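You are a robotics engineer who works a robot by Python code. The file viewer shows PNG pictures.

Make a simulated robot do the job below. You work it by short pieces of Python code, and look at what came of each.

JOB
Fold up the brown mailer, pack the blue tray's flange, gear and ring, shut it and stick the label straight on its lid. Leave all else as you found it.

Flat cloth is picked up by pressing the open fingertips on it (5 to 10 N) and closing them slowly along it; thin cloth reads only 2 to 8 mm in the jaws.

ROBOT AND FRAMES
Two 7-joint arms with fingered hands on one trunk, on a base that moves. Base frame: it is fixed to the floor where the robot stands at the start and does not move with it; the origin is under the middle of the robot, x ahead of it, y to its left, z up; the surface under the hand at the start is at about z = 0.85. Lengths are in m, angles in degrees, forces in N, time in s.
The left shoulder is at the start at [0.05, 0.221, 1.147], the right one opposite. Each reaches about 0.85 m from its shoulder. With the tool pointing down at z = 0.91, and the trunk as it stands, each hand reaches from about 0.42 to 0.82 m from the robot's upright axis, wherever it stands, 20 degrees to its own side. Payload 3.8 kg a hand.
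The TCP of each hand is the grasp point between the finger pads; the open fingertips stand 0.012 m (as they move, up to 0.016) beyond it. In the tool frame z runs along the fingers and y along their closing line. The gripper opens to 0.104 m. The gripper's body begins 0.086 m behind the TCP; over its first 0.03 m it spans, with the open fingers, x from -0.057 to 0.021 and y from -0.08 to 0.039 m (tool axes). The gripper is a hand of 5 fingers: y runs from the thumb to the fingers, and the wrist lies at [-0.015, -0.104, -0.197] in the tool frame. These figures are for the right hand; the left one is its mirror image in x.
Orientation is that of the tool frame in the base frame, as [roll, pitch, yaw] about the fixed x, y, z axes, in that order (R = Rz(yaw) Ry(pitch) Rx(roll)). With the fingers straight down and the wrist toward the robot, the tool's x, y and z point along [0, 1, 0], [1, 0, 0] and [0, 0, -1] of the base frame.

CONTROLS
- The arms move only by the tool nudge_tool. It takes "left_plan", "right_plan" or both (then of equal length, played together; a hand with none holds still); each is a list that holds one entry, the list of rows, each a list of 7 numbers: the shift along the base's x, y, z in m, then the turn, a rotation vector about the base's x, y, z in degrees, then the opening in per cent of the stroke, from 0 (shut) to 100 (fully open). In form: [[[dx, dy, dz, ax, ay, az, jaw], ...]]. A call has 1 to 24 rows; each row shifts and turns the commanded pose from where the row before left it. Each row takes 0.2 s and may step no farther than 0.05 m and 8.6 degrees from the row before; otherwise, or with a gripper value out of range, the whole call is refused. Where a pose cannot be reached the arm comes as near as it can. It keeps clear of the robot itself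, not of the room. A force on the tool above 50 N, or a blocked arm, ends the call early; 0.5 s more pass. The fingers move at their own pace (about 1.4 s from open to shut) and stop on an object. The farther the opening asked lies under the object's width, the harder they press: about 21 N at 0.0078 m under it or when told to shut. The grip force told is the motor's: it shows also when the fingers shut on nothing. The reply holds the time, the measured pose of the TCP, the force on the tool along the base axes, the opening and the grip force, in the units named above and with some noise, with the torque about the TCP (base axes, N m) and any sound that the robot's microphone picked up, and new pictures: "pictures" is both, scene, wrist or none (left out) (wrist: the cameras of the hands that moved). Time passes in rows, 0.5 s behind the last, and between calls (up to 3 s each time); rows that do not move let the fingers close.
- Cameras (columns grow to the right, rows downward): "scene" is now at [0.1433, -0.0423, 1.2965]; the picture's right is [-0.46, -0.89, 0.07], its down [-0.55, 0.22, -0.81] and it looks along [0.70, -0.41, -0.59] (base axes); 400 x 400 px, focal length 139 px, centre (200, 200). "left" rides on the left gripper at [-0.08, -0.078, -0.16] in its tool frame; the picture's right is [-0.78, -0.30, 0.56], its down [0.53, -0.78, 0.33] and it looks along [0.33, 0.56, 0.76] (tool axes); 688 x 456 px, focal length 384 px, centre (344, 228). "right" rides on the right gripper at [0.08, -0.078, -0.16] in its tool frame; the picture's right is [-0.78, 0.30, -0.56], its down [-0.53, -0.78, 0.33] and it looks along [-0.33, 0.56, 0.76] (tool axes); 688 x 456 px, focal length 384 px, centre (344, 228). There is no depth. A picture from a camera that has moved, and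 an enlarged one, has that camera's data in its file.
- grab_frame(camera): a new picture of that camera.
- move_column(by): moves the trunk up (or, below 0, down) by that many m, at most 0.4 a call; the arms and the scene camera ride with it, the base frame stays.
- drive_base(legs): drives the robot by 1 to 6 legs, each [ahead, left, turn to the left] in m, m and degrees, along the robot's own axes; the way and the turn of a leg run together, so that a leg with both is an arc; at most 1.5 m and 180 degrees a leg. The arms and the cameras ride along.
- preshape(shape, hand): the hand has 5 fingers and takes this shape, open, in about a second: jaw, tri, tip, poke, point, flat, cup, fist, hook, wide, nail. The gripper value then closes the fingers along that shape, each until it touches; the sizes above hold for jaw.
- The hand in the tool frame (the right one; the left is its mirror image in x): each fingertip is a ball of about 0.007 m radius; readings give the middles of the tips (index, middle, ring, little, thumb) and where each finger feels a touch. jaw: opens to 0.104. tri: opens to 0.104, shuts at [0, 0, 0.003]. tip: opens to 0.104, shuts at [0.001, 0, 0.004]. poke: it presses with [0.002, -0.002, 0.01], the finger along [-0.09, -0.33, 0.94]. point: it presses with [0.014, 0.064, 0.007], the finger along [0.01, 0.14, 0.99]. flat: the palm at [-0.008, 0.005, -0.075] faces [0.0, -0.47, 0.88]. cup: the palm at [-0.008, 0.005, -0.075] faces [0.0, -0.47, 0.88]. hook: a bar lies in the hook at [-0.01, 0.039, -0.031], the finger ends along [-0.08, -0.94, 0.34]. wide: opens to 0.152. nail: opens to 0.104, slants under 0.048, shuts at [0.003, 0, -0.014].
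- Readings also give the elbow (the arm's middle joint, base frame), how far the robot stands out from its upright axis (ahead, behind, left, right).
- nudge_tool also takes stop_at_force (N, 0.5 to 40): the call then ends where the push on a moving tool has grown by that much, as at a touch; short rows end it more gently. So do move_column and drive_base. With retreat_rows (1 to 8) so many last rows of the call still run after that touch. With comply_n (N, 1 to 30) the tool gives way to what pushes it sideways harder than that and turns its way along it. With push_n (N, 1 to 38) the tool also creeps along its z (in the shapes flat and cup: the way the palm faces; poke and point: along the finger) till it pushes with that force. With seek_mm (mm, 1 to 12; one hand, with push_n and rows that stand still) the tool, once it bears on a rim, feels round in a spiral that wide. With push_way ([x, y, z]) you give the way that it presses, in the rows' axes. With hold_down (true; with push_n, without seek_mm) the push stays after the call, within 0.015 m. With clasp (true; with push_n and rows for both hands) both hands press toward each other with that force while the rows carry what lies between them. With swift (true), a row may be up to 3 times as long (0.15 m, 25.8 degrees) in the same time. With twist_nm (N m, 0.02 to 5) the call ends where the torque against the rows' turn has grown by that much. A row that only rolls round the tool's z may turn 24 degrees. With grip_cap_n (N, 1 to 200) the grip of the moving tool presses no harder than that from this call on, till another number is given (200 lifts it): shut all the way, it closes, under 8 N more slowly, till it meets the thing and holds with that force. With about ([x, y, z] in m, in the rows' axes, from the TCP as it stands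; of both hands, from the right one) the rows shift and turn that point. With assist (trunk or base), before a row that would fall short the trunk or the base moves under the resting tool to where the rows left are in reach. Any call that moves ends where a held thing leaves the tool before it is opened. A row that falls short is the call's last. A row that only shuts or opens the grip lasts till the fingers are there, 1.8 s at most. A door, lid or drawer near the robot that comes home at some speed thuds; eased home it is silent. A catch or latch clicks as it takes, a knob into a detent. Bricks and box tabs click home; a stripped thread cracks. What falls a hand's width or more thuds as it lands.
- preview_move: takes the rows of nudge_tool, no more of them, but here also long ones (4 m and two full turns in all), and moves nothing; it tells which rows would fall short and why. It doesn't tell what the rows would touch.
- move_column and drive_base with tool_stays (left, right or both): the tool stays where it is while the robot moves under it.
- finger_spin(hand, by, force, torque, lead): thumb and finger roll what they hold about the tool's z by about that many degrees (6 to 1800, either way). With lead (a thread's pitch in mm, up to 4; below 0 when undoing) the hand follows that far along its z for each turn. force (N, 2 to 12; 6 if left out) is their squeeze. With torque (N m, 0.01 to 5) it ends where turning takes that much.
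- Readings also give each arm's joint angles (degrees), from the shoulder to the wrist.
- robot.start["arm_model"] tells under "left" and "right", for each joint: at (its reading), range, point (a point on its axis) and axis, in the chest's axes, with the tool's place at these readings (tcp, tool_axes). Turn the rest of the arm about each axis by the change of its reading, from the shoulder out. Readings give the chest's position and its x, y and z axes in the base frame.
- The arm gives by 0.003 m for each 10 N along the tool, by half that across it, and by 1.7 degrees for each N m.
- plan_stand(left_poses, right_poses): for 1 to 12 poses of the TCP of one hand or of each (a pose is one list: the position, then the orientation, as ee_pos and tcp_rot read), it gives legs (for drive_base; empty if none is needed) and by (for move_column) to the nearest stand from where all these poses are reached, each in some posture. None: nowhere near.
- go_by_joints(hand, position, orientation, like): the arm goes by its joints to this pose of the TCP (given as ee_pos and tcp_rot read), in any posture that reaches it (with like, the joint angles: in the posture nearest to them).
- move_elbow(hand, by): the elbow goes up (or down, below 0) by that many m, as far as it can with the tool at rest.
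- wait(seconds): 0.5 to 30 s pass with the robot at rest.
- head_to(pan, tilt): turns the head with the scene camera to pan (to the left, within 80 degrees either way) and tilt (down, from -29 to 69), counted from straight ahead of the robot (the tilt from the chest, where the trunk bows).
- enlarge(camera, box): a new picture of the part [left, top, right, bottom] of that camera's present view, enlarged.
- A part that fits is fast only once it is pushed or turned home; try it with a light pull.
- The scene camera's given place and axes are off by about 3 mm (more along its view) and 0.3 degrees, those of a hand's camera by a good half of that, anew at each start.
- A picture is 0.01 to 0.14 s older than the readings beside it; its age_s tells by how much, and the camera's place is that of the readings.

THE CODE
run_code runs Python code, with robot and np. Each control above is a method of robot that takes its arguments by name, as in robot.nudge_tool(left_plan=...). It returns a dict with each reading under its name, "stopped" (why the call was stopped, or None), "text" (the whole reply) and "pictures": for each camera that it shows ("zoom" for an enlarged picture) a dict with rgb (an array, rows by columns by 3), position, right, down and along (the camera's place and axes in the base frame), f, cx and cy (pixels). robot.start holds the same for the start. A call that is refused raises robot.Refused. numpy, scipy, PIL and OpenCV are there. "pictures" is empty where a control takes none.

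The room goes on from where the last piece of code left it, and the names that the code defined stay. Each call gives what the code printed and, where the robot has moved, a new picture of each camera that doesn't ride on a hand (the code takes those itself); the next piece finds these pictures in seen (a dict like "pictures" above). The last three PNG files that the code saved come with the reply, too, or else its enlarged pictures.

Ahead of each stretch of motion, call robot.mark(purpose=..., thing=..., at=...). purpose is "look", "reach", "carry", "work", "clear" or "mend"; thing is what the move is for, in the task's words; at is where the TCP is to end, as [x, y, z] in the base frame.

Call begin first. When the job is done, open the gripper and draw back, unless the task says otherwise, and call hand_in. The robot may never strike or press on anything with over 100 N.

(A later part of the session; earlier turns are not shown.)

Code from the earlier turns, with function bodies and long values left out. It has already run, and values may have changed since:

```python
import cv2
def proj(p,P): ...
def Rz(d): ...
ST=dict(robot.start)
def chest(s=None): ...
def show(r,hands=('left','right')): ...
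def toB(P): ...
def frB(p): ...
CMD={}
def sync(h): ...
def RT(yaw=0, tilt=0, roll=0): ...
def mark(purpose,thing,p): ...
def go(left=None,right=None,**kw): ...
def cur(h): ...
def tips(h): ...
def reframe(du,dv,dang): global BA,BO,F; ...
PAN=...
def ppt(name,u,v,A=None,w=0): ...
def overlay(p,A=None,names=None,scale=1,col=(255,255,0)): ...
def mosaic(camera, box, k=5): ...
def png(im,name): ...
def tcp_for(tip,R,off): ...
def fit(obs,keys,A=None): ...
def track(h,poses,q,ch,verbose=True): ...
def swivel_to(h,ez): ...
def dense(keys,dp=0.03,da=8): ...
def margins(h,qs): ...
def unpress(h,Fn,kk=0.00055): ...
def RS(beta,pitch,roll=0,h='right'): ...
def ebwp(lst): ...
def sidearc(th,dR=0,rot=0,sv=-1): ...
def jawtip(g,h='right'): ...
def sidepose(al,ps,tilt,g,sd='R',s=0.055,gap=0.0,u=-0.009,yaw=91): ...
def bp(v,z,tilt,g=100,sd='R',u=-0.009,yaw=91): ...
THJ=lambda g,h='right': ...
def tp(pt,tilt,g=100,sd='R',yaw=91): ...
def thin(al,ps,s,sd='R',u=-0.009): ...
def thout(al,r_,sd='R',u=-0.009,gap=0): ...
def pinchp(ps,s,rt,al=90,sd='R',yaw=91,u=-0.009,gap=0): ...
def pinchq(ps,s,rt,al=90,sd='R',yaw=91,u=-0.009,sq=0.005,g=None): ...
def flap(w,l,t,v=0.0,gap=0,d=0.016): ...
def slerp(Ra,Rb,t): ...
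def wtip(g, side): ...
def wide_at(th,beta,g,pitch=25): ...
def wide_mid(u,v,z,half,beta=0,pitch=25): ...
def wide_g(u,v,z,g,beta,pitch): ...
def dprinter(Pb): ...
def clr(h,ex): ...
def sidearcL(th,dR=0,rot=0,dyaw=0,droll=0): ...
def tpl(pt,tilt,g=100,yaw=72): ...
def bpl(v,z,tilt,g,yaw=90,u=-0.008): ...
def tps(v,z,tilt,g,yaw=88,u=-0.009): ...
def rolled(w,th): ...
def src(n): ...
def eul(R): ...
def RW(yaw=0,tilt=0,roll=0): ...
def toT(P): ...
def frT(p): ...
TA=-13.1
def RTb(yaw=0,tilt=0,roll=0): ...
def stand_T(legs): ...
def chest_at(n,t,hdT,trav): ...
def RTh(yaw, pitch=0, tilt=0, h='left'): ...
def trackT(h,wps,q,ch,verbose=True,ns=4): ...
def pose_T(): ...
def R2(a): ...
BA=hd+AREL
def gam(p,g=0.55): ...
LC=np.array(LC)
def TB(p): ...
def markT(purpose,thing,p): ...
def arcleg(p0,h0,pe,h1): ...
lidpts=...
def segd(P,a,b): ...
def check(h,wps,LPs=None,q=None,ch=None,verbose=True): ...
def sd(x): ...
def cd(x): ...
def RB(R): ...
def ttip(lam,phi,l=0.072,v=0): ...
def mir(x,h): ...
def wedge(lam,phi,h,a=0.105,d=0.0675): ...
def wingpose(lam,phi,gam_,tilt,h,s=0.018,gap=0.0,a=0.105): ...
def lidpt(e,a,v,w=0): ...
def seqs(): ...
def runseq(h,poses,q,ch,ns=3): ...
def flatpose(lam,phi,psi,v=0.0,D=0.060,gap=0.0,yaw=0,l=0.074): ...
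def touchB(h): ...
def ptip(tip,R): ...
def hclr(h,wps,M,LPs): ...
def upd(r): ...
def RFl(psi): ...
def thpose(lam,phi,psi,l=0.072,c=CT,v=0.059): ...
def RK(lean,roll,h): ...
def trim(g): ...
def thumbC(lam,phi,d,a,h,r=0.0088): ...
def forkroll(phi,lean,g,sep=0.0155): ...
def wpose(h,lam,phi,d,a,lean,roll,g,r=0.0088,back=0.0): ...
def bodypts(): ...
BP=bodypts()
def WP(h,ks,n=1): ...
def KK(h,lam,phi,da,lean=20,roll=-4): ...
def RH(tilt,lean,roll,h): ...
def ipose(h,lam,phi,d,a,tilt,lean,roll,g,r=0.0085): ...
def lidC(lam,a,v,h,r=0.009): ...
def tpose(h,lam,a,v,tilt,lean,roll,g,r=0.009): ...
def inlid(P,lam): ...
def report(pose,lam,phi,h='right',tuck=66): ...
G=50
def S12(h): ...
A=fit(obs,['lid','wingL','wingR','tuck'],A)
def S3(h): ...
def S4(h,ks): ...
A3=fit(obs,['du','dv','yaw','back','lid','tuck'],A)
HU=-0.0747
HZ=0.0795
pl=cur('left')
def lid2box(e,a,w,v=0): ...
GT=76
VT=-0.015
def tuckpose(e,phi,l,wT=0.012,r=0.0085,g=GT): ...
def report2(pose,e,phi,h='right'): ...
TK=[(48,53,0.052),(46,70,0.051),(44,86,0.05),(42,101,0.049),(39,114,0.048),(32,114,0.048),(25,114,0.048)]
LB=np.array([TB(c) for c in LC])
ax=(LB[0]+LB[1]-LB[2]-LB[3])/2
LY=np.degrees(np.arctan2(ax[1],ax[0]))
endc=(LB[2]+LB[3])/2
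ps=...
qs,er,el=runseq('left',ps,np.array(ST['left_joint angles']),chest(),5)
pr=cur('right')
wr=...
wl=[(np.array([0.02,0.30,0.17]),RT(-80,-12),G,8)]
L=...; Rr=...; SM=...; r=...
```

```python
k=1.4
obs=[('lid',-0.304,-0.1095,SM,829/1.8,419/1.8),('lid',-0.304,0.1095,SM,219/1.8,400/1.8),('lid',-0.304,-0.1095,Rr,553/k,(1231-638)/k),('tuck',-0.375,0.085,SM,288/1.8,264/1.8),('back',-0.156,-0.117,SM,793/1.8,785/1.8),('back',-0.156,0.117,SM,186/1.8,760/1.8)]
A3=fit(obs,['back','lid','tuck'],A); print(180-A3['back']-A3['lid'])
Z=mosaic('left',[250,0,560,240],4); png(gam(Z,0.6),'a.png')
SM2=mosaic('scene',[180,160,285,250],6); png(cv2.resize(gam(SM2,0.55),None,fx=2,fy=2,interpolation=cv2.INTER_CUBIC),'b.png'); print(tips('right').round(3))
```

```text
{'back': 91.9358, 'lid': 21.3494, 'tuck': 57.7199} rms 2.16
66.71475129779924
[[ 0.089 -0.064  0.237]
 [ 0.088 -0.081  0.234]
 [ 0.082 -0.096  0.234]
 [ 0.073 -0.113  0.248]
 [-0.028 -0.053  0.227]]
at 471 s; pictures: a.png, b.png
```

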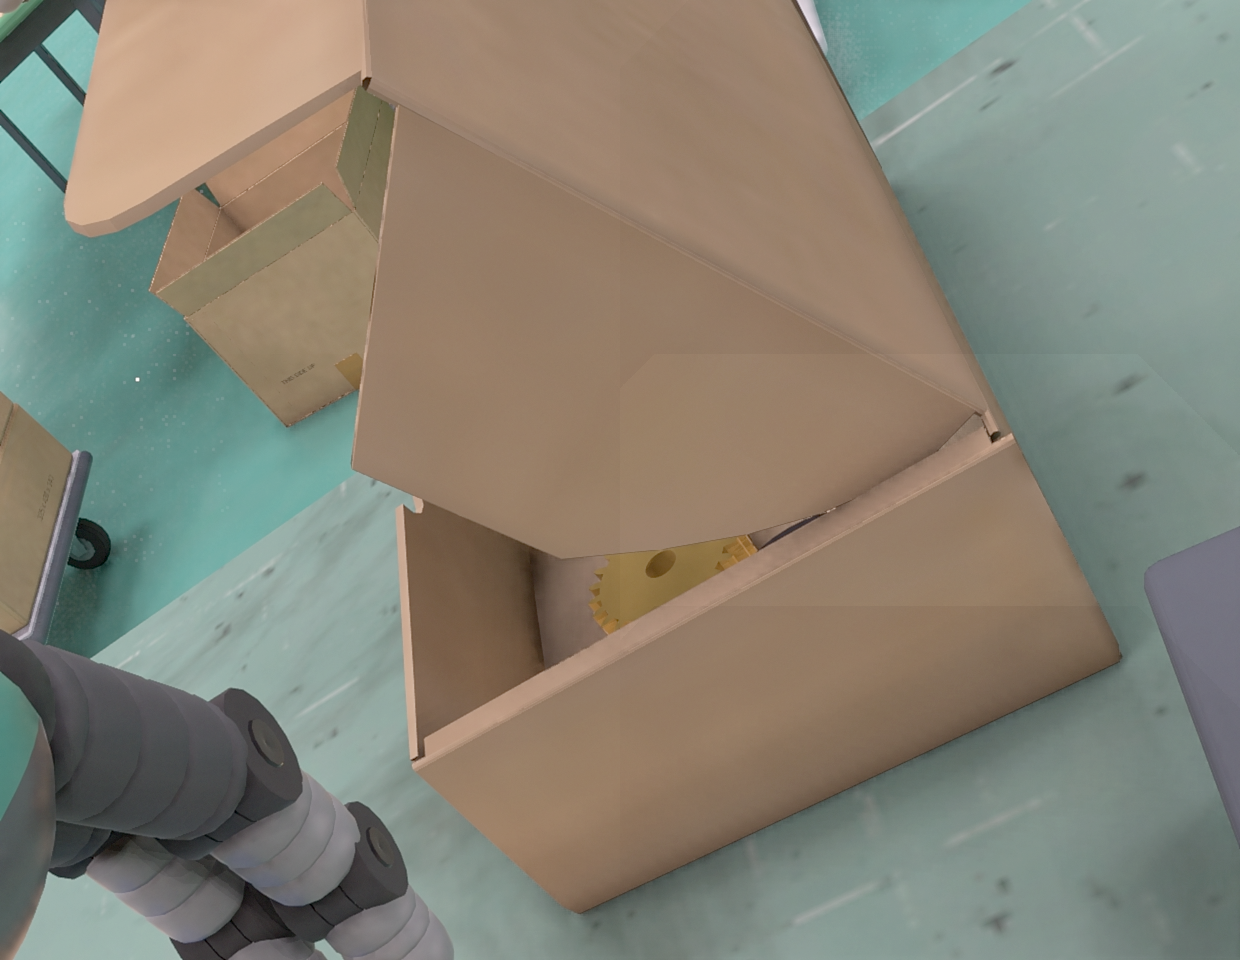

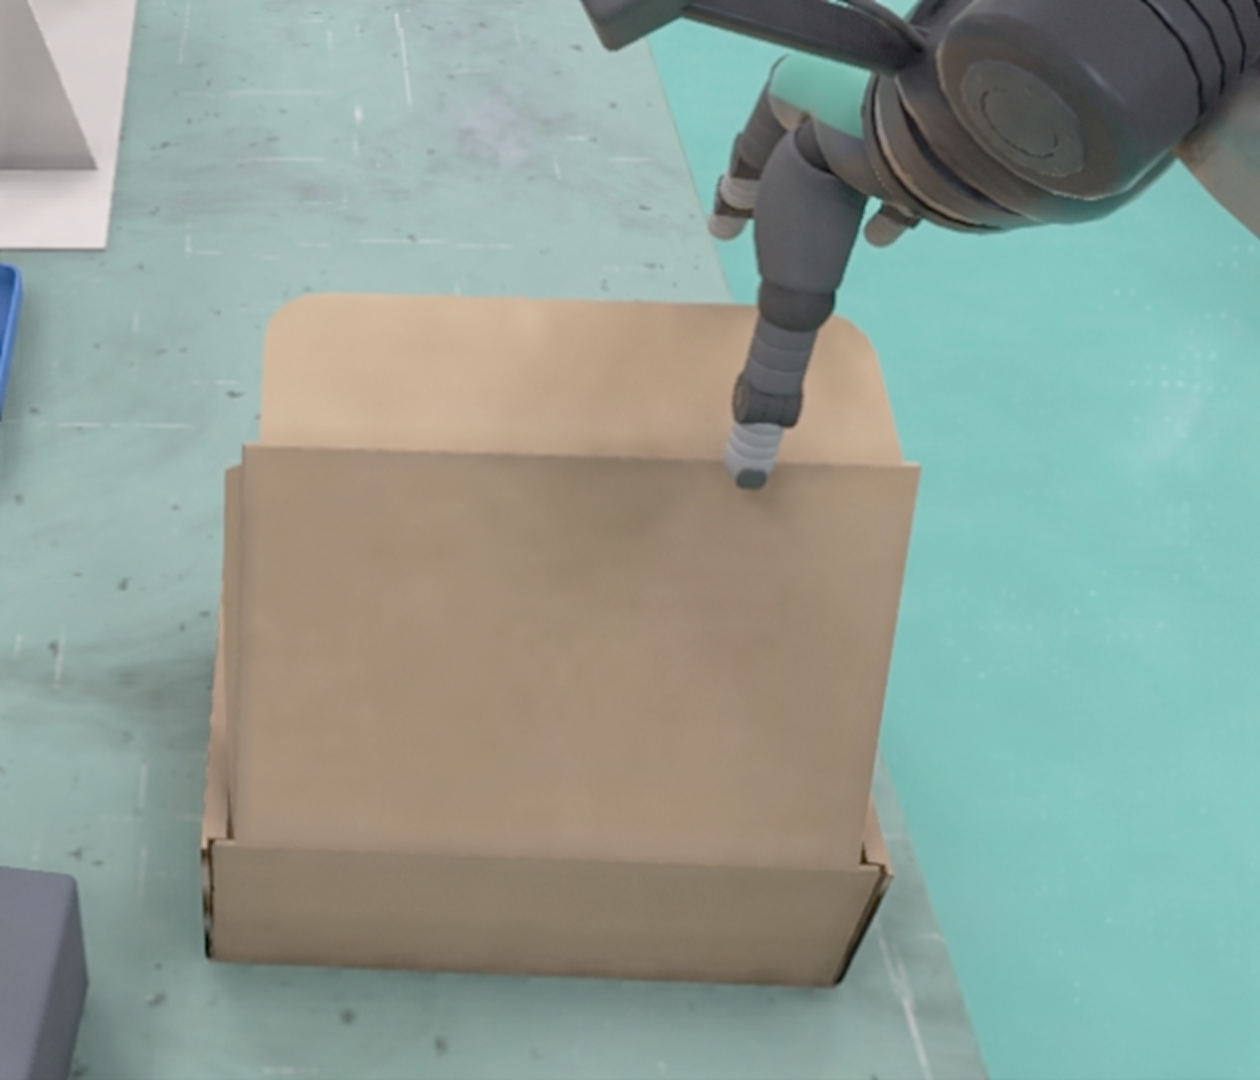

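```python
A.update(back=91.9,lid=21.3,tuck=57); VT=0.005
def TP(e,ph,l,wT=0.0098,r=0.0085): return tuckpose(e,ph,l,wT,r)[0]
p0,R0,_=TP(66.7,57,0.052,0.014,0.016)
w=[(p0+[0.012,-0.02,0.016],slerp(CMD['right'][1],R0,0.6),GT,3),(p0,R0,GT,2)]
TK=[(64,60,0.052),(57,66,0.052),(50,75,0.051),(45,88,0.05),(42,101,0.049),(39,114,0.048)]
w+=[TP(*t)+(2,) for t in TK]
print([x[0].round(3) for x in w]); LP=lidpts(A); check('right',w)
r=go(right=w,preview=True)
if 'every row is in reach' in r['text']:
    mark('work','mailer tuck flap',w[-1][0])
    r=go(right=w); print(touchB('right'))
    L=robot.grab_frame(camera='left')['pictures']['left']; Rr=robot.grab_frame(camera='right')['pictures']['right']
    A.update(lid=49.1,tuck=114)
    Z=mosaic('left',[250,0,560,240],4); png(overlay(dict(Z,rgb=gam(Z,0.65)),A),'a.png')
    png(overlay(Rr,A,scale=1.4),'b.png')
    SM=mosaic('scene',[180,160,285,250],6); png(overlay(SM,A,scale=1.8),'c.png')
```

```text
[array([ 0.004, -0.015,  0.234]), array([-0.008,  0.005,  0.218]), array([-0.   ,  0.005,  0.205]), array([0.014, 0.005, 0.192]), array([0.025, 0.005, 0.174]), array([0.026, 0.005, 0.157]), array([0.022, 0.005, 0.144]), array([0.015, 0.005, 0.132])]
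right ikerr 0.0 upper/fore/cam-lid [0.242 0.085 0.06 ] printer 0.254 elbow z 0.254 margins [ 99.  54.  93.  17. 142.  31. 104.] q end [ 42.  31. -50. 103.  21. -82.  52.]
17 rows; preview: every row is in reach
right fingertips at the last pose, as now bent (base frame): [[0.562, -0.009, 0.982], [0.546, -0.006, 0.981], [0.53, 0.002, 0.984], [0.517, 0.012, 1.0], [0.586, 0.105, 0.983]]
t 474.4 stopped: stopped in row 16 (right hand): the held thing left the tool; the commanded pose is now the measured one
  >> right joints allow a turn about the tool's z of: [130.0, -160.0]
  >> stops so far: 1
  >> stopped in row 16 (right hand): the held thing left the tool; the commanded pose is now the measured one
right box [0.0239 0.0047 0.154 ] F(box) [0.8 0.7 0.5] w 0.0778 g 0.0 jaw q [43.8, 32.3, -49.9, 105.2, 21.0, -82.5, 52.7] elb [-0.29 -0.26  0.27]
    right_touch [[0.0059, 0.043, 0.0087], [-0.0106, 0.0431, 0.0079], None, None, None]
    right joints allow a turn about the tool's z of [130.0, -160.0]
    idx [0.0717 0.0113 0.1532] thumb [-0.0242  0.0042  0.1482]
    right cmd-meas mm [0. 0. 0.] deg 0.0
[array([0.0673, 0.0108, 0.148 ]), array([ 0.0675, -0.0057,  0.1487]), None, None, None]
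at 474 s; pictures: scene, a.png, b.png, c.png
```

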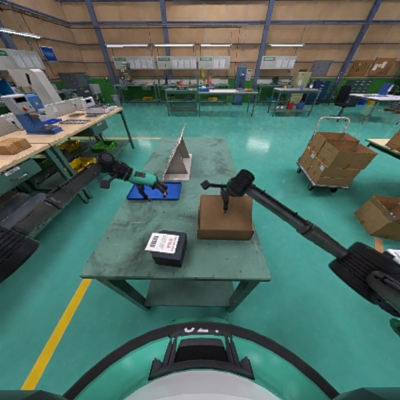

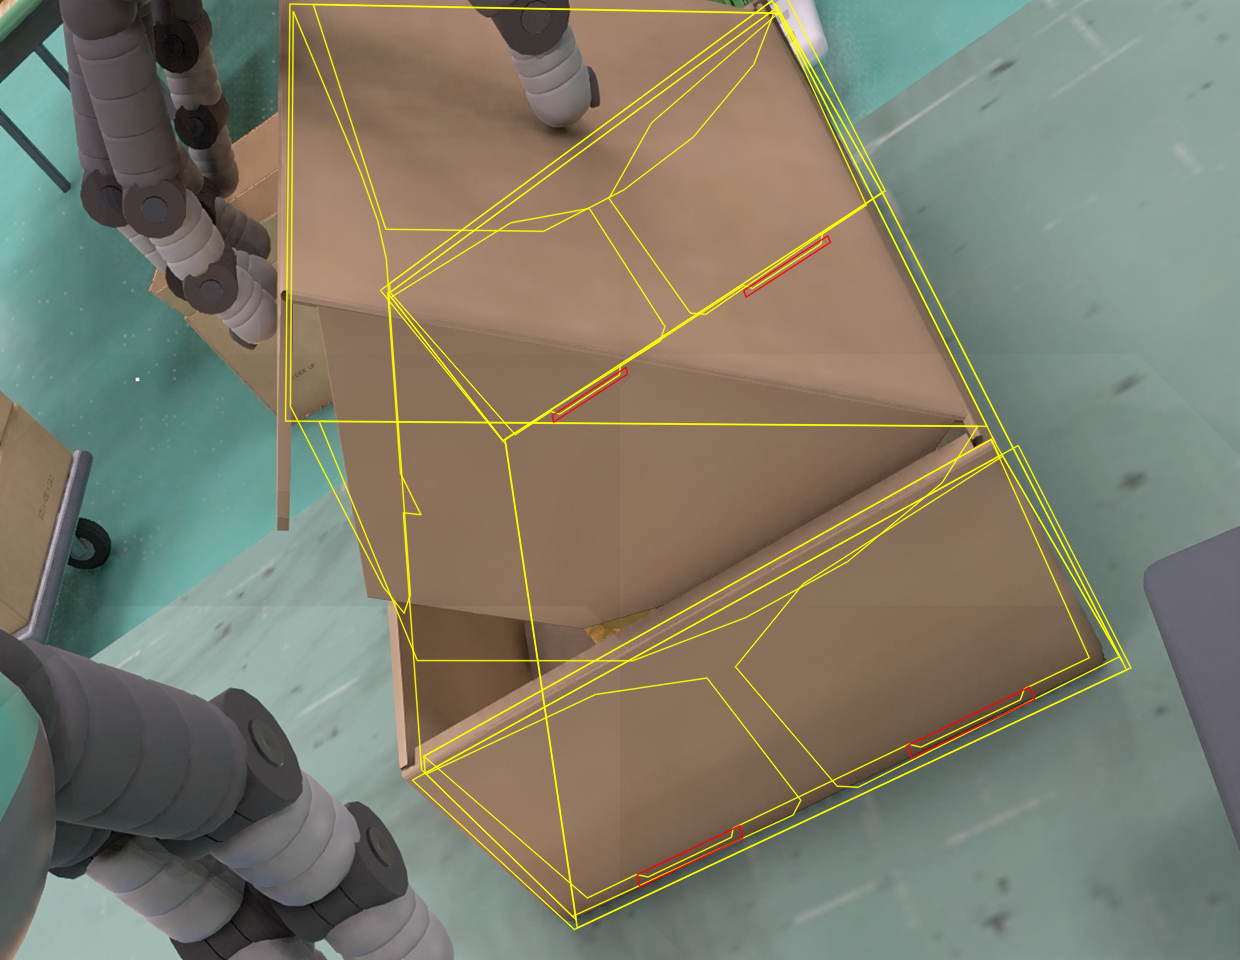

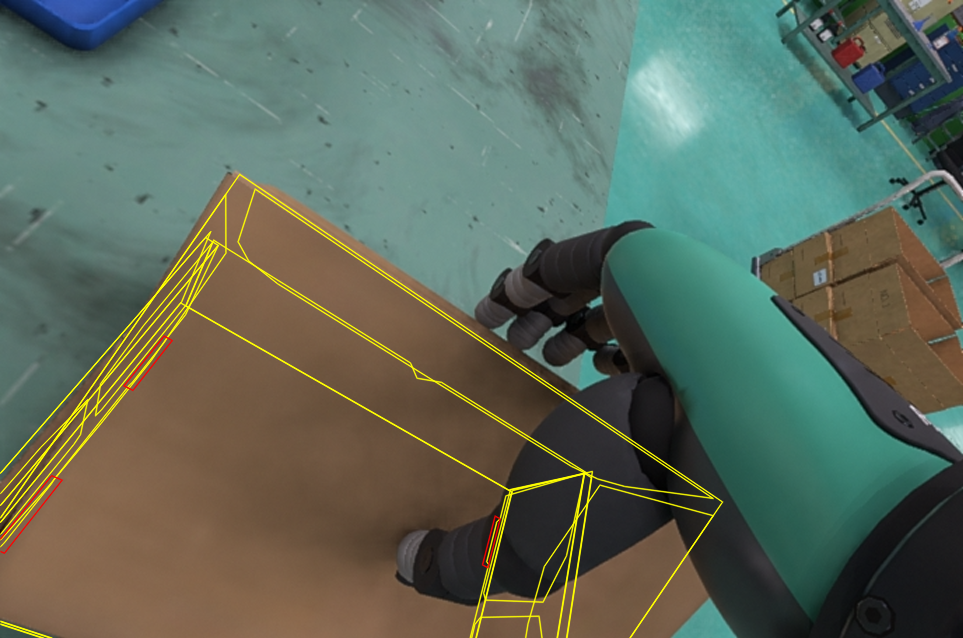

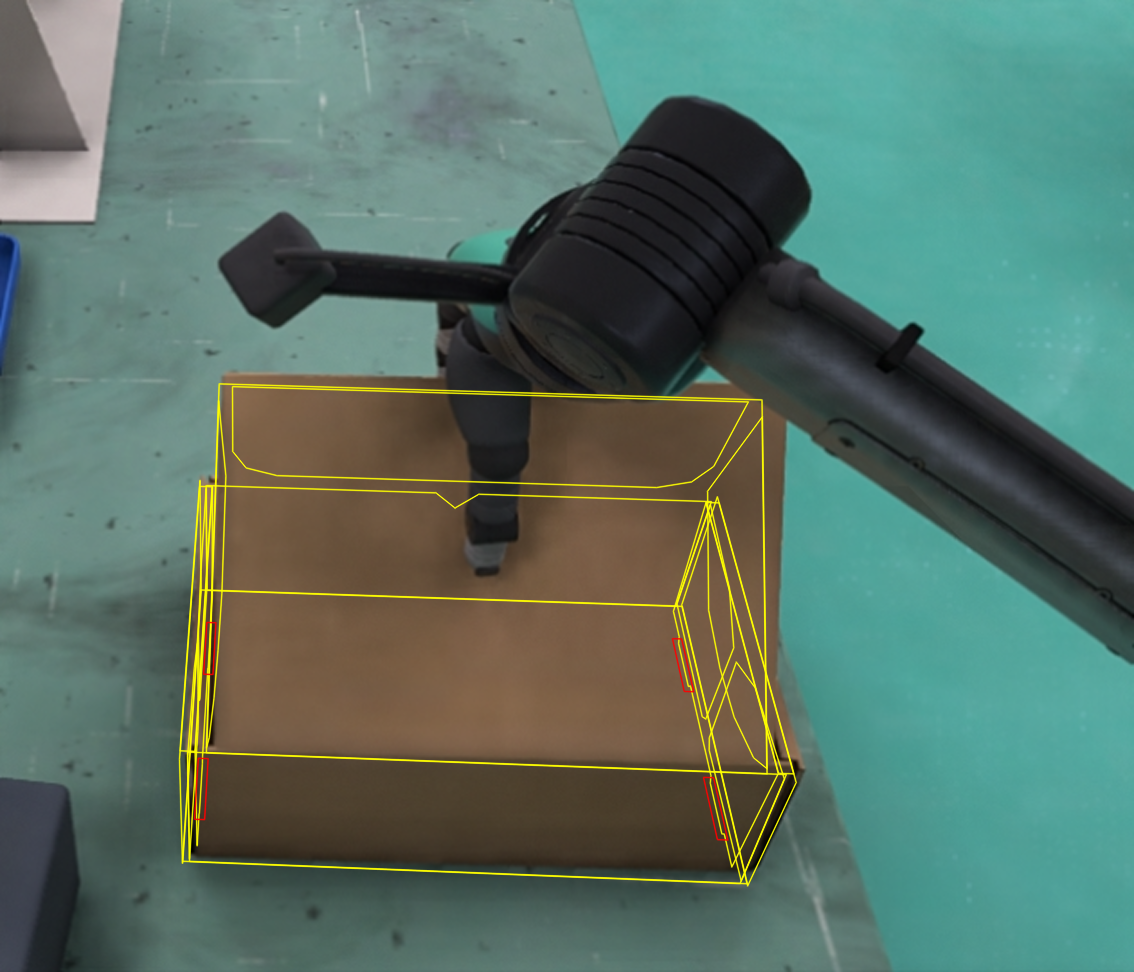

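```python
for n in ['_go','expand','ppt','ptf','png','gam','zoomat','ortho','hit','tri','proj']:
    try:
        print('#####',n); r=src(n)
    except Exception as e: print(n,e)
print(PAN)
SM=mosaic('scene',[170,150,295,260],6)
ML=mosaic('left',[200,0,620,300],3)
MR=robot.grab_frame(camera='right')['pictures']['right']
A2=dict(A); A2['lid']=180-91.9-44.5; A2['tuck']=89
png(overlay(SM,A2),'a'); png(overlay(ML,A2),'b'); png(overlay(MR,A2,scale=2),'c')
```

```text
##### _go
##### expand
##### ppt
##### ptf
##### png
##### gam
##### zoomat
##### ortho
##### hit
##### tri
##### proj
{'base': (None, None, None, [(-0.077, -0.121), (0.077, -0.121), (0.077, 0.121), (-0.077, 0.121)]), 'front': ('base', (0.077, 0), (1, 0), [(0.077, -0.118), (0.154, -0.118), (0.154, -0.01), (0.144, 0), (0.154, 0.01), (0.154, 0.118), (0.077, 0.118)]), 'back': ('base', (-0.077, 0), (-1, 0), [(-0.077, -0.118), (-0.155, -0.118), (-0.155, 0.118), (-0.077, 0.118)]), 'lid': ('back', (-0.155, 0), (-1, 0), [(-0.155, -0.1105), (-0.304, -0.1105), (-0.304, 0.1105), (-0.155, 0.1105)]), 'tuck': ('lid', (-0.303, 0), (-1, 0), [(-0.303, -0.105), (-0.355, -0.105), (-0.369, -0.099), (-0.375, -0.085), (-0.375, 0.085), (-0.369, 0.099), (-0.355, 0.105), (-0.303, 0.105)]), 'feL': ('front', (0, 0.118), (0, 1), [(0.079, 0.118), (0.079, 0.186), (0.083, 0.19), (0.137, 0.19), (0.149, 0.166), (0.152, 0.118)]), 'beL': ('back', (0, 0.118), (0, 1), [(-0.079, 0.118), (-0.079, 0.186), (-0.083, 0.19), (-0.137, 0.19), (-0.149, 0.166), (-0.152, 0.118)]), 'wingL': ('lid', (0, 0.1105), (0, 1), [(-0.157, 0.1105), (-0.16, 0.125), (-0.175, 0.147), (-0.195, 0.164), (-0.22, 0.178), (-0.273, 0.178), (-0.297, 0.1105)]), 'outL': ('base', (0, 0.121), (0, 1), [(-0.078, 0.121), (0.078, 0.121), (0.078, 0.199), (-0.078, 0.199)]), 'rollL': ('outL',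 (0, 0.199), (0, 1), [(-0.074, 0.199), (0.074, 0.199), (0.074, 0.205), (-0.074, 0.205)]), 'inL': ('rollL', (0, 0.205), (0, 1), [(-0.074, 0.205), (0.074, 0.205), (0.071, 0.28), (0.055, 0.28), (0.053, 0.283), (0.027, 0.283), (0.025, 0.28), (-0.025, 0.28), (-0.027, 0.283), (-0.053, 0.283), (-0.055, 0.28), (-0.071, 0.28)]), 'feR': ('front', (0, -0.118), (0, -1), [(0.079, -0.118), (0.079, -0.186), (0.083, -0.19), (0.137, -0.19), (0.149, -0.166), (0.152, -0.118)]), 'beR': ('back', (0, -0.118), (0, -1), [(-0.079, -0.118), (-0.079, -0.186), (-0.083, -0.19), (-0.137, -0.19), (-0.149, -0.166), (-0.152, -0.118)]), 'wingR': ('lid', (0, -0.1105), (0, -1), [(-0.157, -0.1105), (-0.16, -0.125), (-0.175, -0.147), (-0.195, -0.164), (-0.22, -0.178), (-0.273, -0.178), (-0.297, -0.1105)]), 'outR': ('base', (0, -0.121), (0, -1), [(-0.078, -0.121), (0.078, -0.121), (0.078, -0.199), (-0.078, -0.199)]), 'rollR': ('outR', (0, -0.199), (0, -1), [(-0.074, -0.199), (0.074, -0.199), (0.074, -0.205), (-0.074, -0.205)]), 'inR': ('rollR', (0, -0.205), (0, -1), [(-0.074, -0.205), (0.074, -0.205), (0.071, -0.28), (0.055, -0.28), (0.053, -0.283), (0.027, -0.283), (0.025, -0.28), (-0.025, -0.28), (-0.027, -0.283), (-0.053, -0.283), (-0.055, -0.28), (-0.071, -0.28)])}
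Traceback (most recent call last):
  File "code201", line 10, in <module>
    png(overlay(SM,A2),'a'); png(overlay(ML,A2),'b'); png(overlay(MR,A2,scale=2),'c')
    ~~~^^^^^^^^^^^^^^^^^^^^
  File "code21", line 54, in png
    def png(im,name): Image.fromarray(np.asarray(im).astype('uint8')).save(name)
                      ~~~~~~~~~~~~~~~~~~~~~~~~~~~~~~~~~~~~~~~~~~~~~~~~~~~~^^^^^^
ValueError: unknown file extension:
at 474 s; pictures: 1286_zoom.png, 1287_zoom.png, 1288_zoom.png
```

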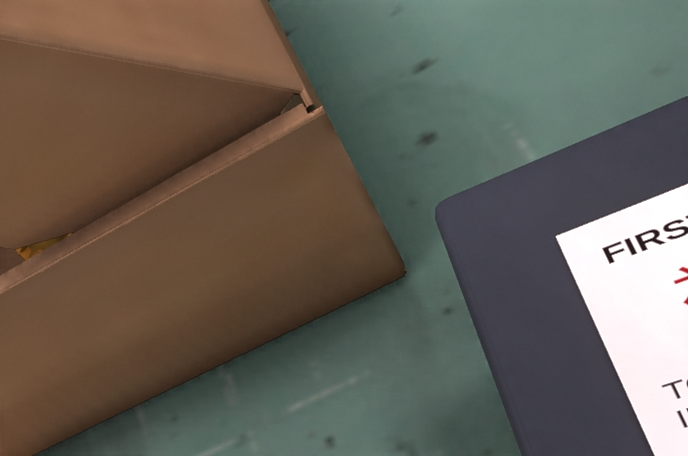

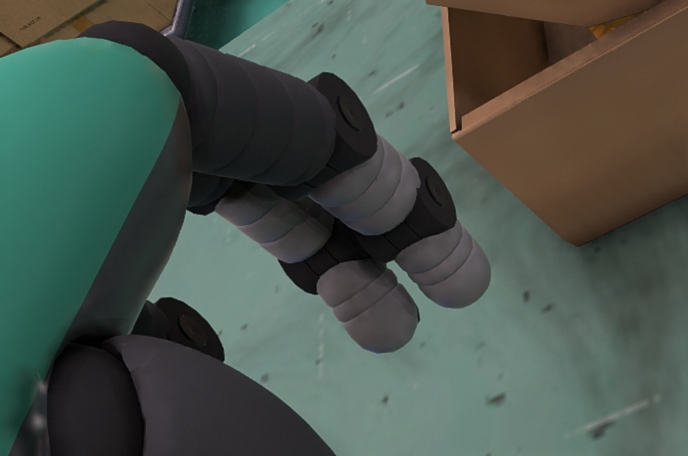

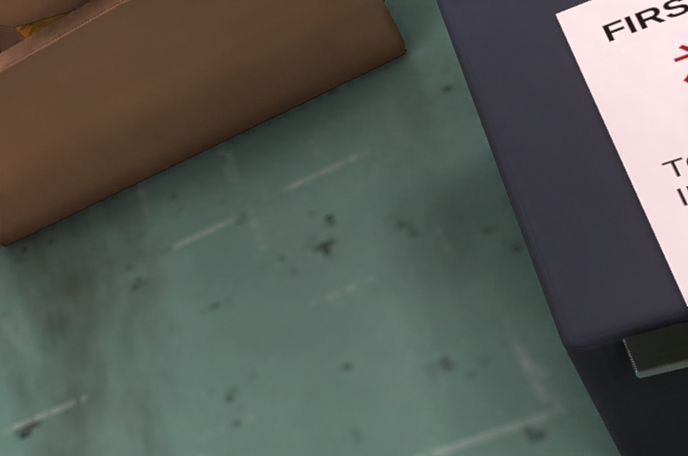

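```python
png(overlay(SM,A2),'a.png'); png(overlay(ML,A2),'b.png'); png(overlay(MR,A2,scale=2),'c.png')
```

```text
at 474 s; pictures: a.png, b.png, c.png
```

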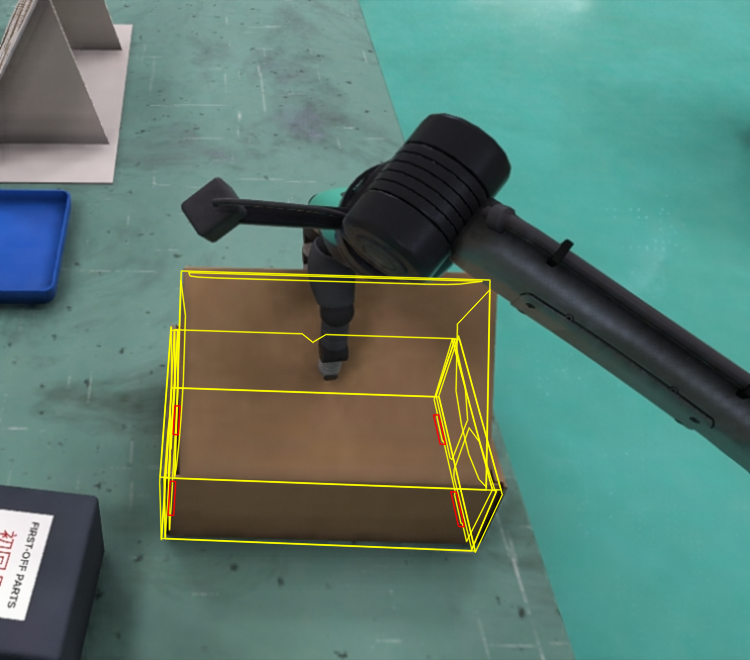

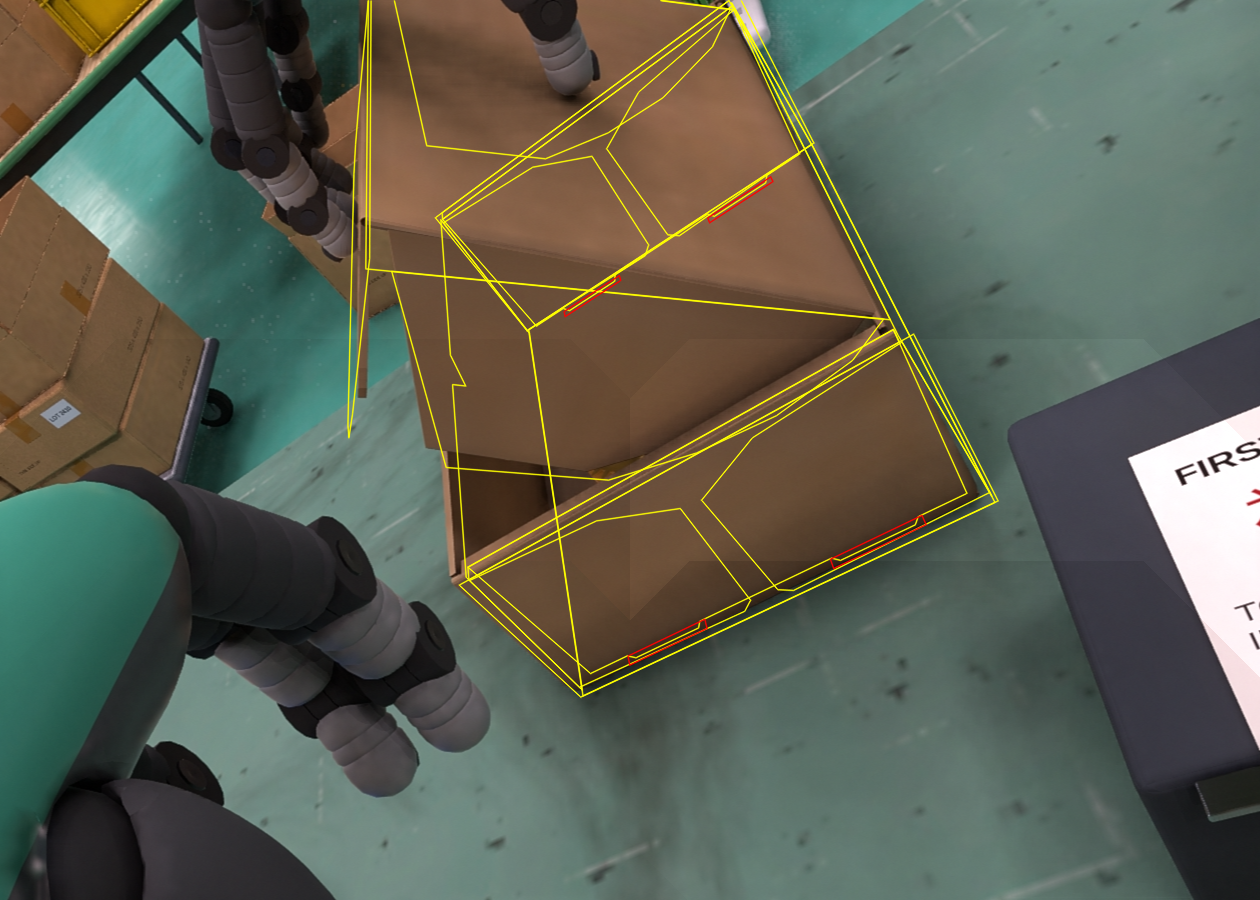

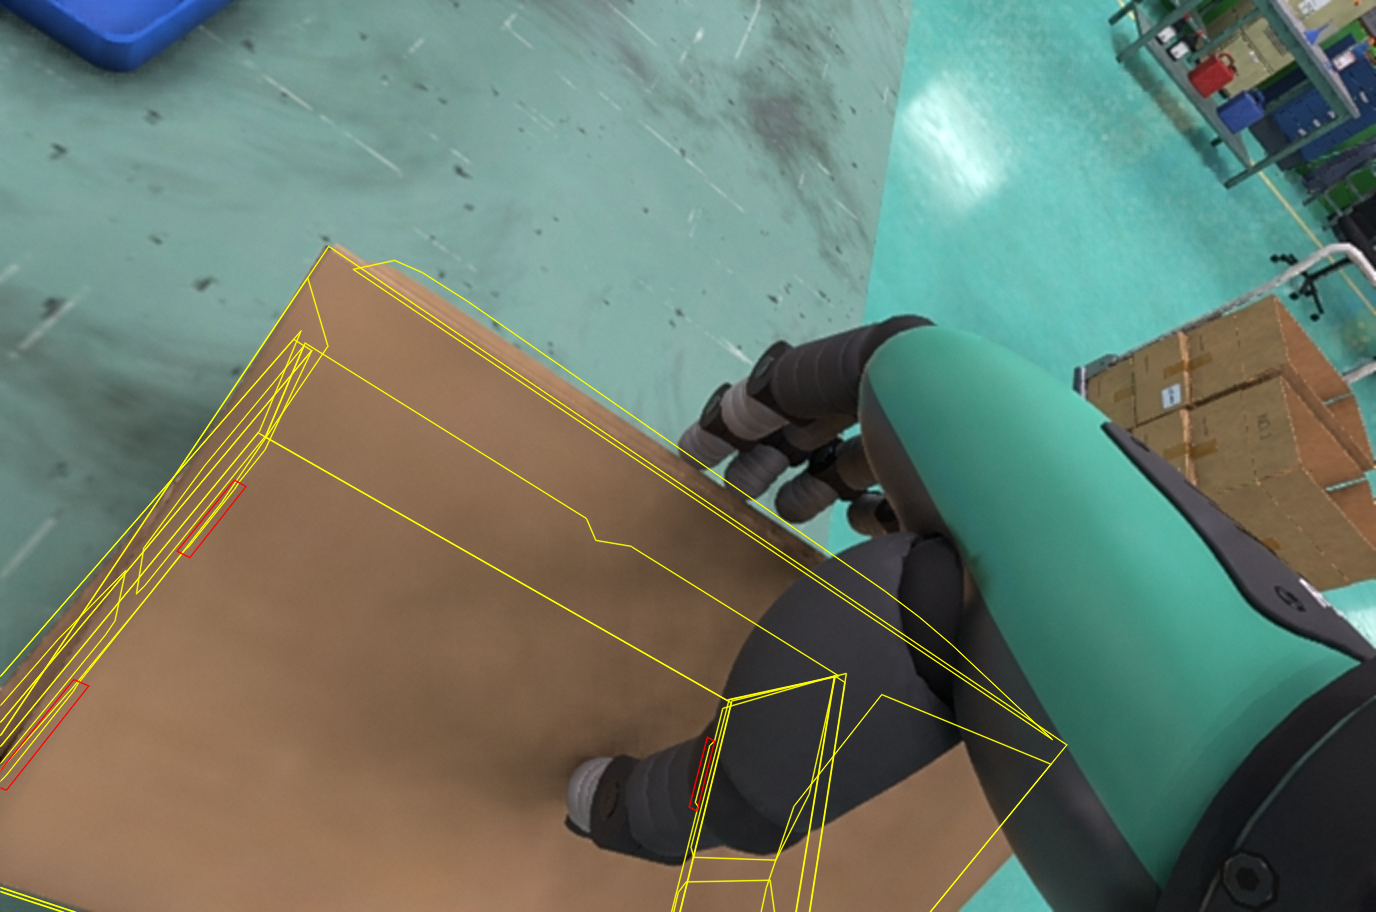

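```python
png(gam(ML,0.7)['rgb'] if isinstance(gam(ML,0.7),dict) else gam(ML,0.7),'b.png'); png(gam(SM,0.7)['rgb'] if isinstance(gam(SM,0.7),dict) else gam(SM,0.7),'a.png')
```

```text
at 474 s; pictures: b.png, a.png
```

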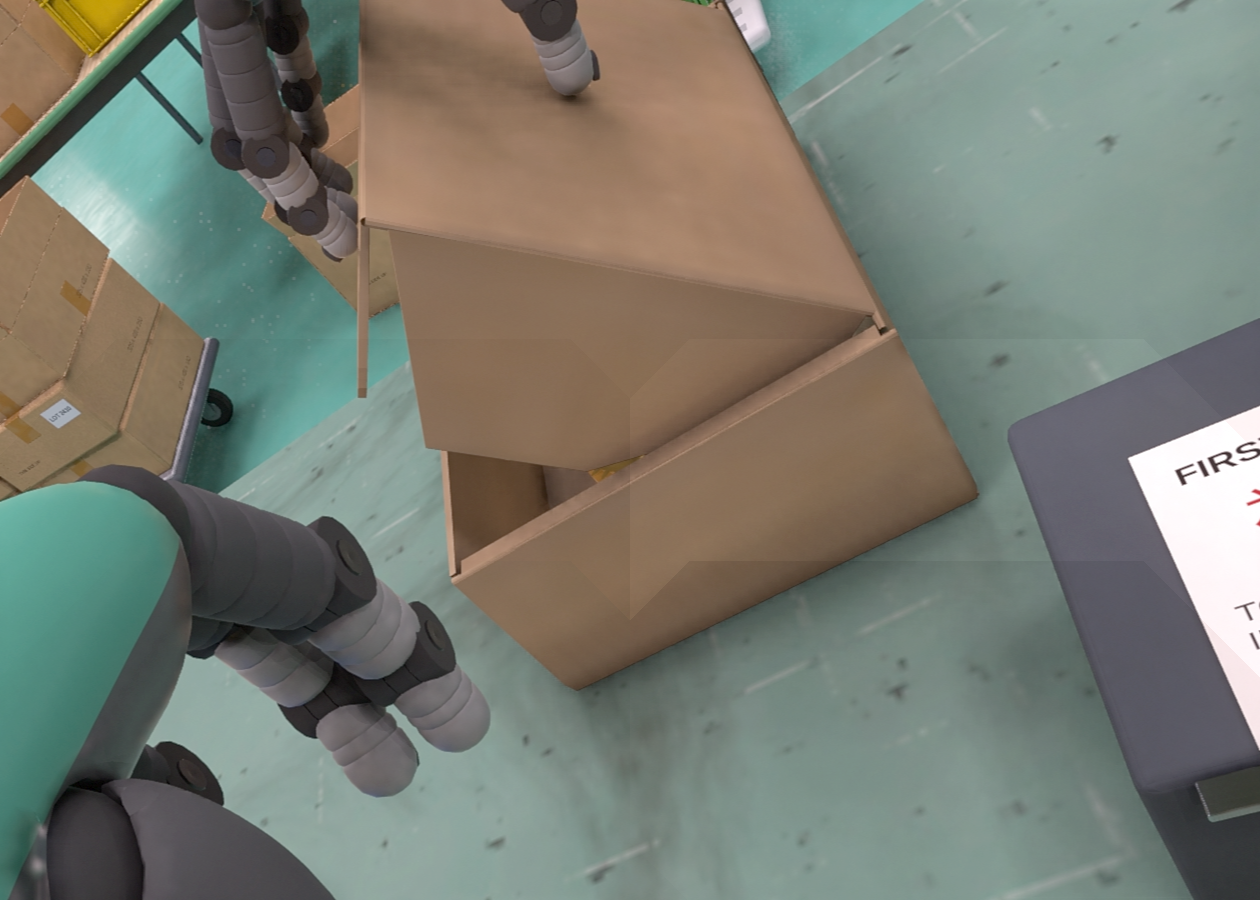

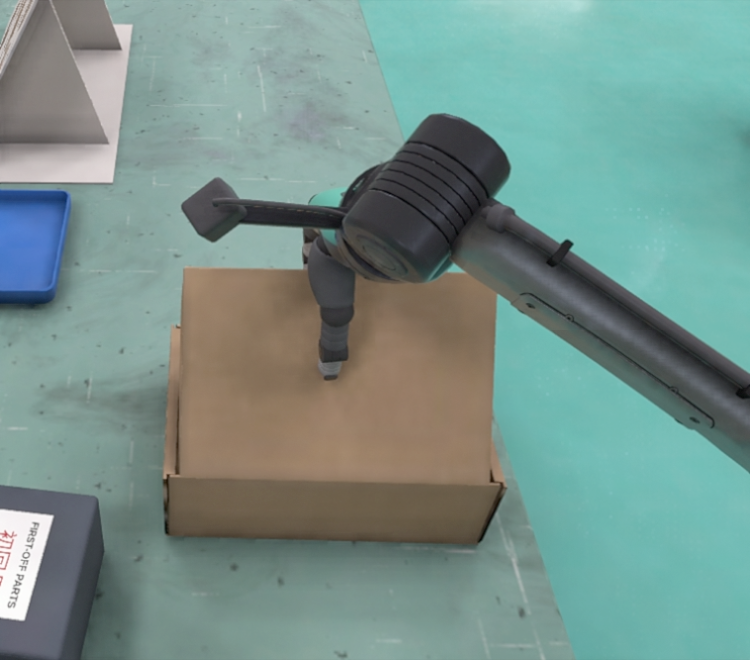

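```python
obs=[('outL',-0.078,0.121,ML,977,495),('outL',0.078,0.121,ML,578,688),('outL',0.078,0.199,ML,453,581),('outL',-0.078,0.199,ML,896,335),
('lid',-0.304,0.1105,ML,364,221),('lid',-0.155,0.1105,ML,874,314),('lid',-0.155,-0.1105,ML,720,5),
('lid',-0.304,0.1105,SM,184,268),('lid',-0.304,-0.1105,SM,497,274),('back',-0.155,0.118,SM,168,476),('back',-0.155,-0.118,SM,501,484),
('outL',-0.078,0.121,SM,166,533),('outR',-0.078,-0.121,SM,481,541),('outR',-0.078,-0.199,SM,506,486),('outL',-0.078,0.199,SM,163,477),('outL',0.078,0.199,SM,171,327),
('tuck',-0.375,0.085,ML,362,397),('wingL',-0.273,0.178,ML,426,448),('wingL',-0.22,0.178,ML,588,470)]
A3=fit(obs,['du','dv','yaw','back','lid','tuck','wingL'],A2)
for n,u,v,p,px,py in obs: print(n,u,v,(proj(p,frB(ppt(n,u,v,A3)))-[px,py]).round(1))
print('e',180-A3['back']-A3['lid'])
png(overlay(ML,A3),'b.png')
print(tips('right'))
```

```text
{'du': 0.0051, 'dv': -0.0036, 'yaw': 0.6998, 'back': 91.0795, 'lid': 39.4837, 'tuck': 98.2286, 'wingL': 88.325} rms 1.14
outL -0.078 0.121 [4.9 1.8]
outL 0.078 0.121 [-6.1  7.5]
outL 0.078 0.199 [-2.6  3.2]
outL -0.078 0.199 [ 0.1 -3.2]
lid -0.304 0.1105 [0.2 2.5]
lid -0.155 0.1105 [2.8 1.8]
lid -0.155 -0.1105 [1.  9.3]
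lid -0.304 0.1105 [1.5 0.1]
lid -0.304 -0.1105 [2.3 0.8]
back -0.155 0.118 [ 2.7 -1. ]
back -0.155 -0.118 [0.5 0. ]
outL -0.078 0.121 [1.5 2.7]
outR -0.078 -0.121 [-1.5  3.7]
outR -0.078 -0.199 [0.6 1.1]
outL -0.078 0.199 [3.4 0.8]
outL 0.078 0.199 [ 3.4 -3.1]
tuck -0.375 0.085 [ 0.1 -2.9]
wingL -0.273 0.178 [ 1. -1.]
wingL -0.22 0.178 [1.4 0.6]
e 49.436782324536075
[[ 0.07173117  0.01130822  0.15323009]
 [ 0.07176646 -0.00599243  0.15359915]
 [ 0.07180707 -0.02359867  0.15717392]
 [ 0.07130599 -0.0375247   0.17104203]
 [-0.02422052  0.00418573  0.14824978]]
at 474 s; pictures: b.png
```

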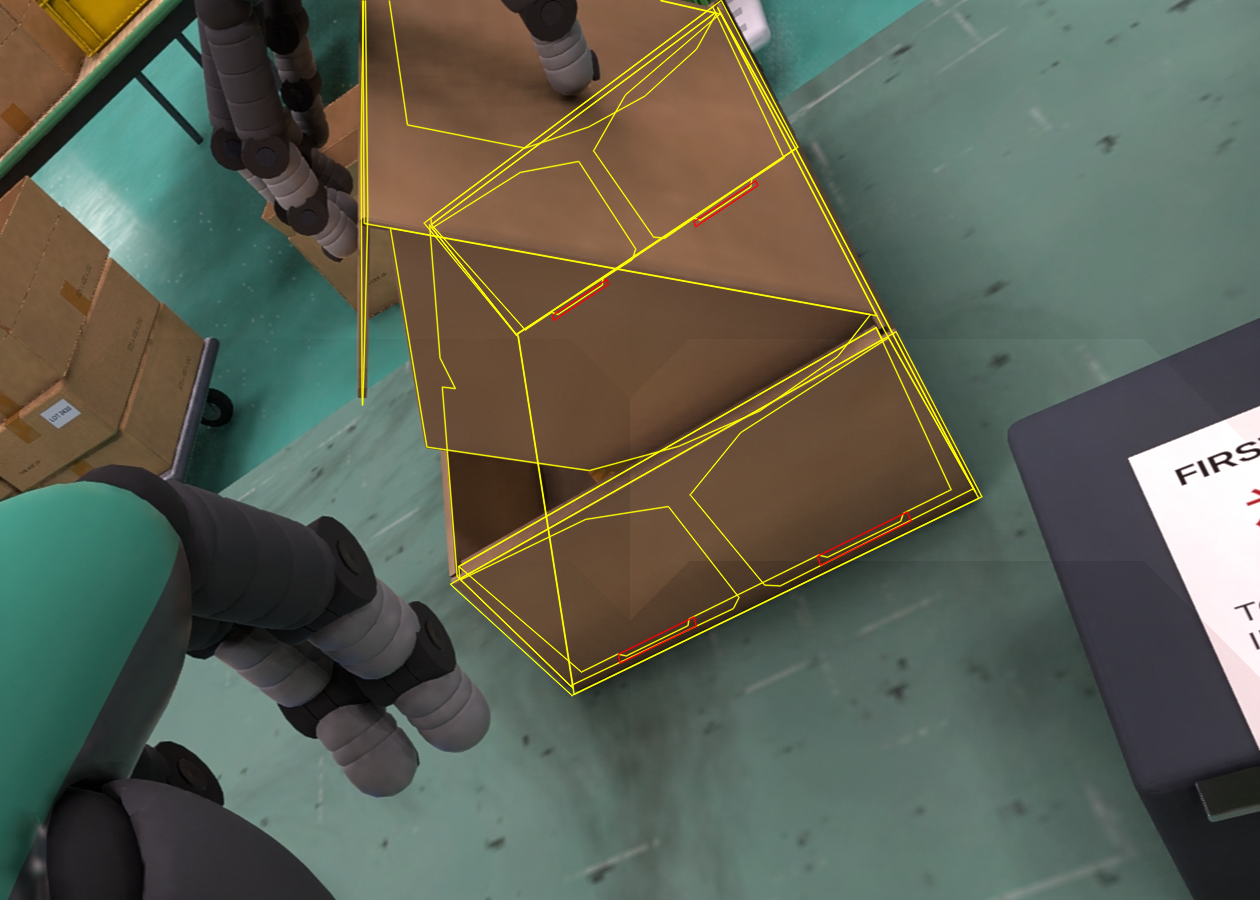

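```python
reframe(A3['du'],A3['dv'],A3['yaw']); A=dict(A3); A.update(du=0,dv=0,yaw=0)
h=ppt('lid',-0.155,0,A); print('hinge',h, HU,HZ,VT)
print('lid tip',ppt('lid',-0.304,0,A),'flap tip',ppt('tuck',-0.375,0,A),'front top',ppt('front',0.154,0.05,A))
e=180-A['back']-A['lid']
def inl(p,e): 
    d=np.array([p[0]-h[0],p[2]-h[2]]); return np.array([d@[cd(e),sd(e)],d@[-sd(e),cd(e)]])
T=tips('right'); print(T.round(4))
for p in T: print(inl(p,e).round(4))
print(touchB('right'))
print('CMD',toB(CMD['right'][0]),CMD['right'][2])
R=Rz(BA).T@CMD['right'][1]; print(R.round(3))
for args in [(49.4,98,0.049),(42,101,0.049),(42,108,0.049),(39,114,0.048),(32,114,0.048),(25,114,0.048),(20,110,0.04)]:
    (P,R,g),tl,aT=tuckpose(*args); e_,ph,l=args
    ft=lid2box(e_,0.148+0.072*cd(ph),-0.072*sd(ph))
    print(args,P.round(4),round(tl,1),round(aT,3),'flap tip',ft.round(4),'finger',(P+Rz(BA).T@R@np.array([0,0.007+0.052*g/100,0.0038])).round(4))
```

```text
hinge [-0.07553045  0.          0.07948616] -0.0747 0.0795 0.005
lid tip [0.02136226 0.         0.19267981] flap tip [0.06814537 0.         0.13775303] front top [0.07565616 0.05       0.07848827]
[[ 0.0668  0.0141  0.1532]
 [ 0.0666 -0.0032  0.1536]
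 [ 0.0665 -0.0208  0.1572]
 [ 0.0658 -0.0347  0.171 ]
 [-0.0292  0.0081  0.1482]]
[ 0.1486 -0.0602]
[ 0.1488 -0.0598]
[ 0.1514 -0.0574]
[ 0.1615 -0.0478]
[0.0824 0.0095]
[array([0.0624, 0.0136, 0.148 ]), array([ 0.0623, -0.0029,  0.1487]), None, None, None]
CMD [0.0189211  0.00810294 0.154     ] 76
[[ 0.009  0.998  0.061]
 [ 1.    -0.009  0.001]
 [ 0.002  0.061 -0.998]]
(49.4, 98, 0.049) [0.0144 0.005  0.1594] -8.2 0.08 flap tip [0.0692 0.     0.1379] finger [0.061  0.005  0.1615]
(42, 101, 0.049) [0.022  0.005  0.1455] -0.8 0.078 flap tip [0.0724 0.     0.1168] finger [0.0686 0.005  0.1416]
(42, 108, 0.049) [0.0172 0.005  0.1415] -1.2 0.071 flap tip [0.0646 0.     0.1128] finger [0.0637 0.005  0.1379]
(39, 114, 0.048) [0.0153 0.005  0.1339] 0.3 0.065 flap tip [0.059  0.     0.1031] finger [0.0617 0.005  0.1291]
(32, 114, 0.048) [0.0213 0.005  0.1225] 7.3 0.065 flap tip [0.0608 0.     0.0866] finger [0.0668 0.005  0.1121]
(25, 114, 0.048) [0.0258 0.005  0.1105] 14.3 0.065 flap tip [0.0607 0.     0.0701] finger [0.0697 0.005  0.0946]
(20, 110, 0.04) [0.0299 0.005  0.1062] 14.1 0.066 flap tip [0.0644 0.     0.0581] finger [0.0738 0.005  0.0905]
at 474 s; pictures: none, as the robot has not moved
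```

```python
HU=-0.0755; VT=0.007
wp=[tuckpose(*a,wT=0.0095)[0] for a in [(44,106,0.055),(39,113,0.051),(32,114,0.049),(26,114,0.048)]]
wp=[(p,R,g,n) for (p,R,g),n in zip(wp,[3,3,4,4])]
mark('work','brown mailer: tuck flap into the box',wp[-1][0])
r=go(right=wp)
ML=mosaic('left',[250,0,560,240],4)
A2=dict(A); A2['lid']=180-A['back']-26; A2['tuck']=114
png(gam(ML,0.7)['rgb'] if isinstance(gam(ML,0.7),dict) else gam(ML,0.7),'a.png'); png(overlay(ML,A2),'b.png'); print(touchB('right'))
```

```text
t 477.6 stopped: None
  >> right joints allow a turn about the tool's z of: [90.0, -100.0]
  >> stops so far: 1
right box [0.0241 0.0055 0.1122] F(box) [0.7 0.6 3.9] w 0.0787 g 0.1 jaw q [47.7, 25.8, -48.8, 88.5, 32.7, -85.7, 43.8] elb [-0.28 -0.22  0.27]
    right_touch [[0.0061, 0.0411, 0.0057], [-0.0114, 0.0403, 0.006], None, None, [0.0009, -0.0441, 0.0072]]
    right joints allow a turn about the tool's z of [90.0, -100.0]
    idx [0.0684 0.0108 0.0987] thumb [-0.0238  0.005   0.1199]
    right cmd-meas mm [-0.2  1.5 -1.5] deg 0.2
[array([0.063 , 0.0117, 0.0978]), array([ 0.0622, -0.0058,  0.0977]), None, None, array([-0.0205,  0.0063,  0.1146])]
at 478 s; pictures: scene, a.png, b.png
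```

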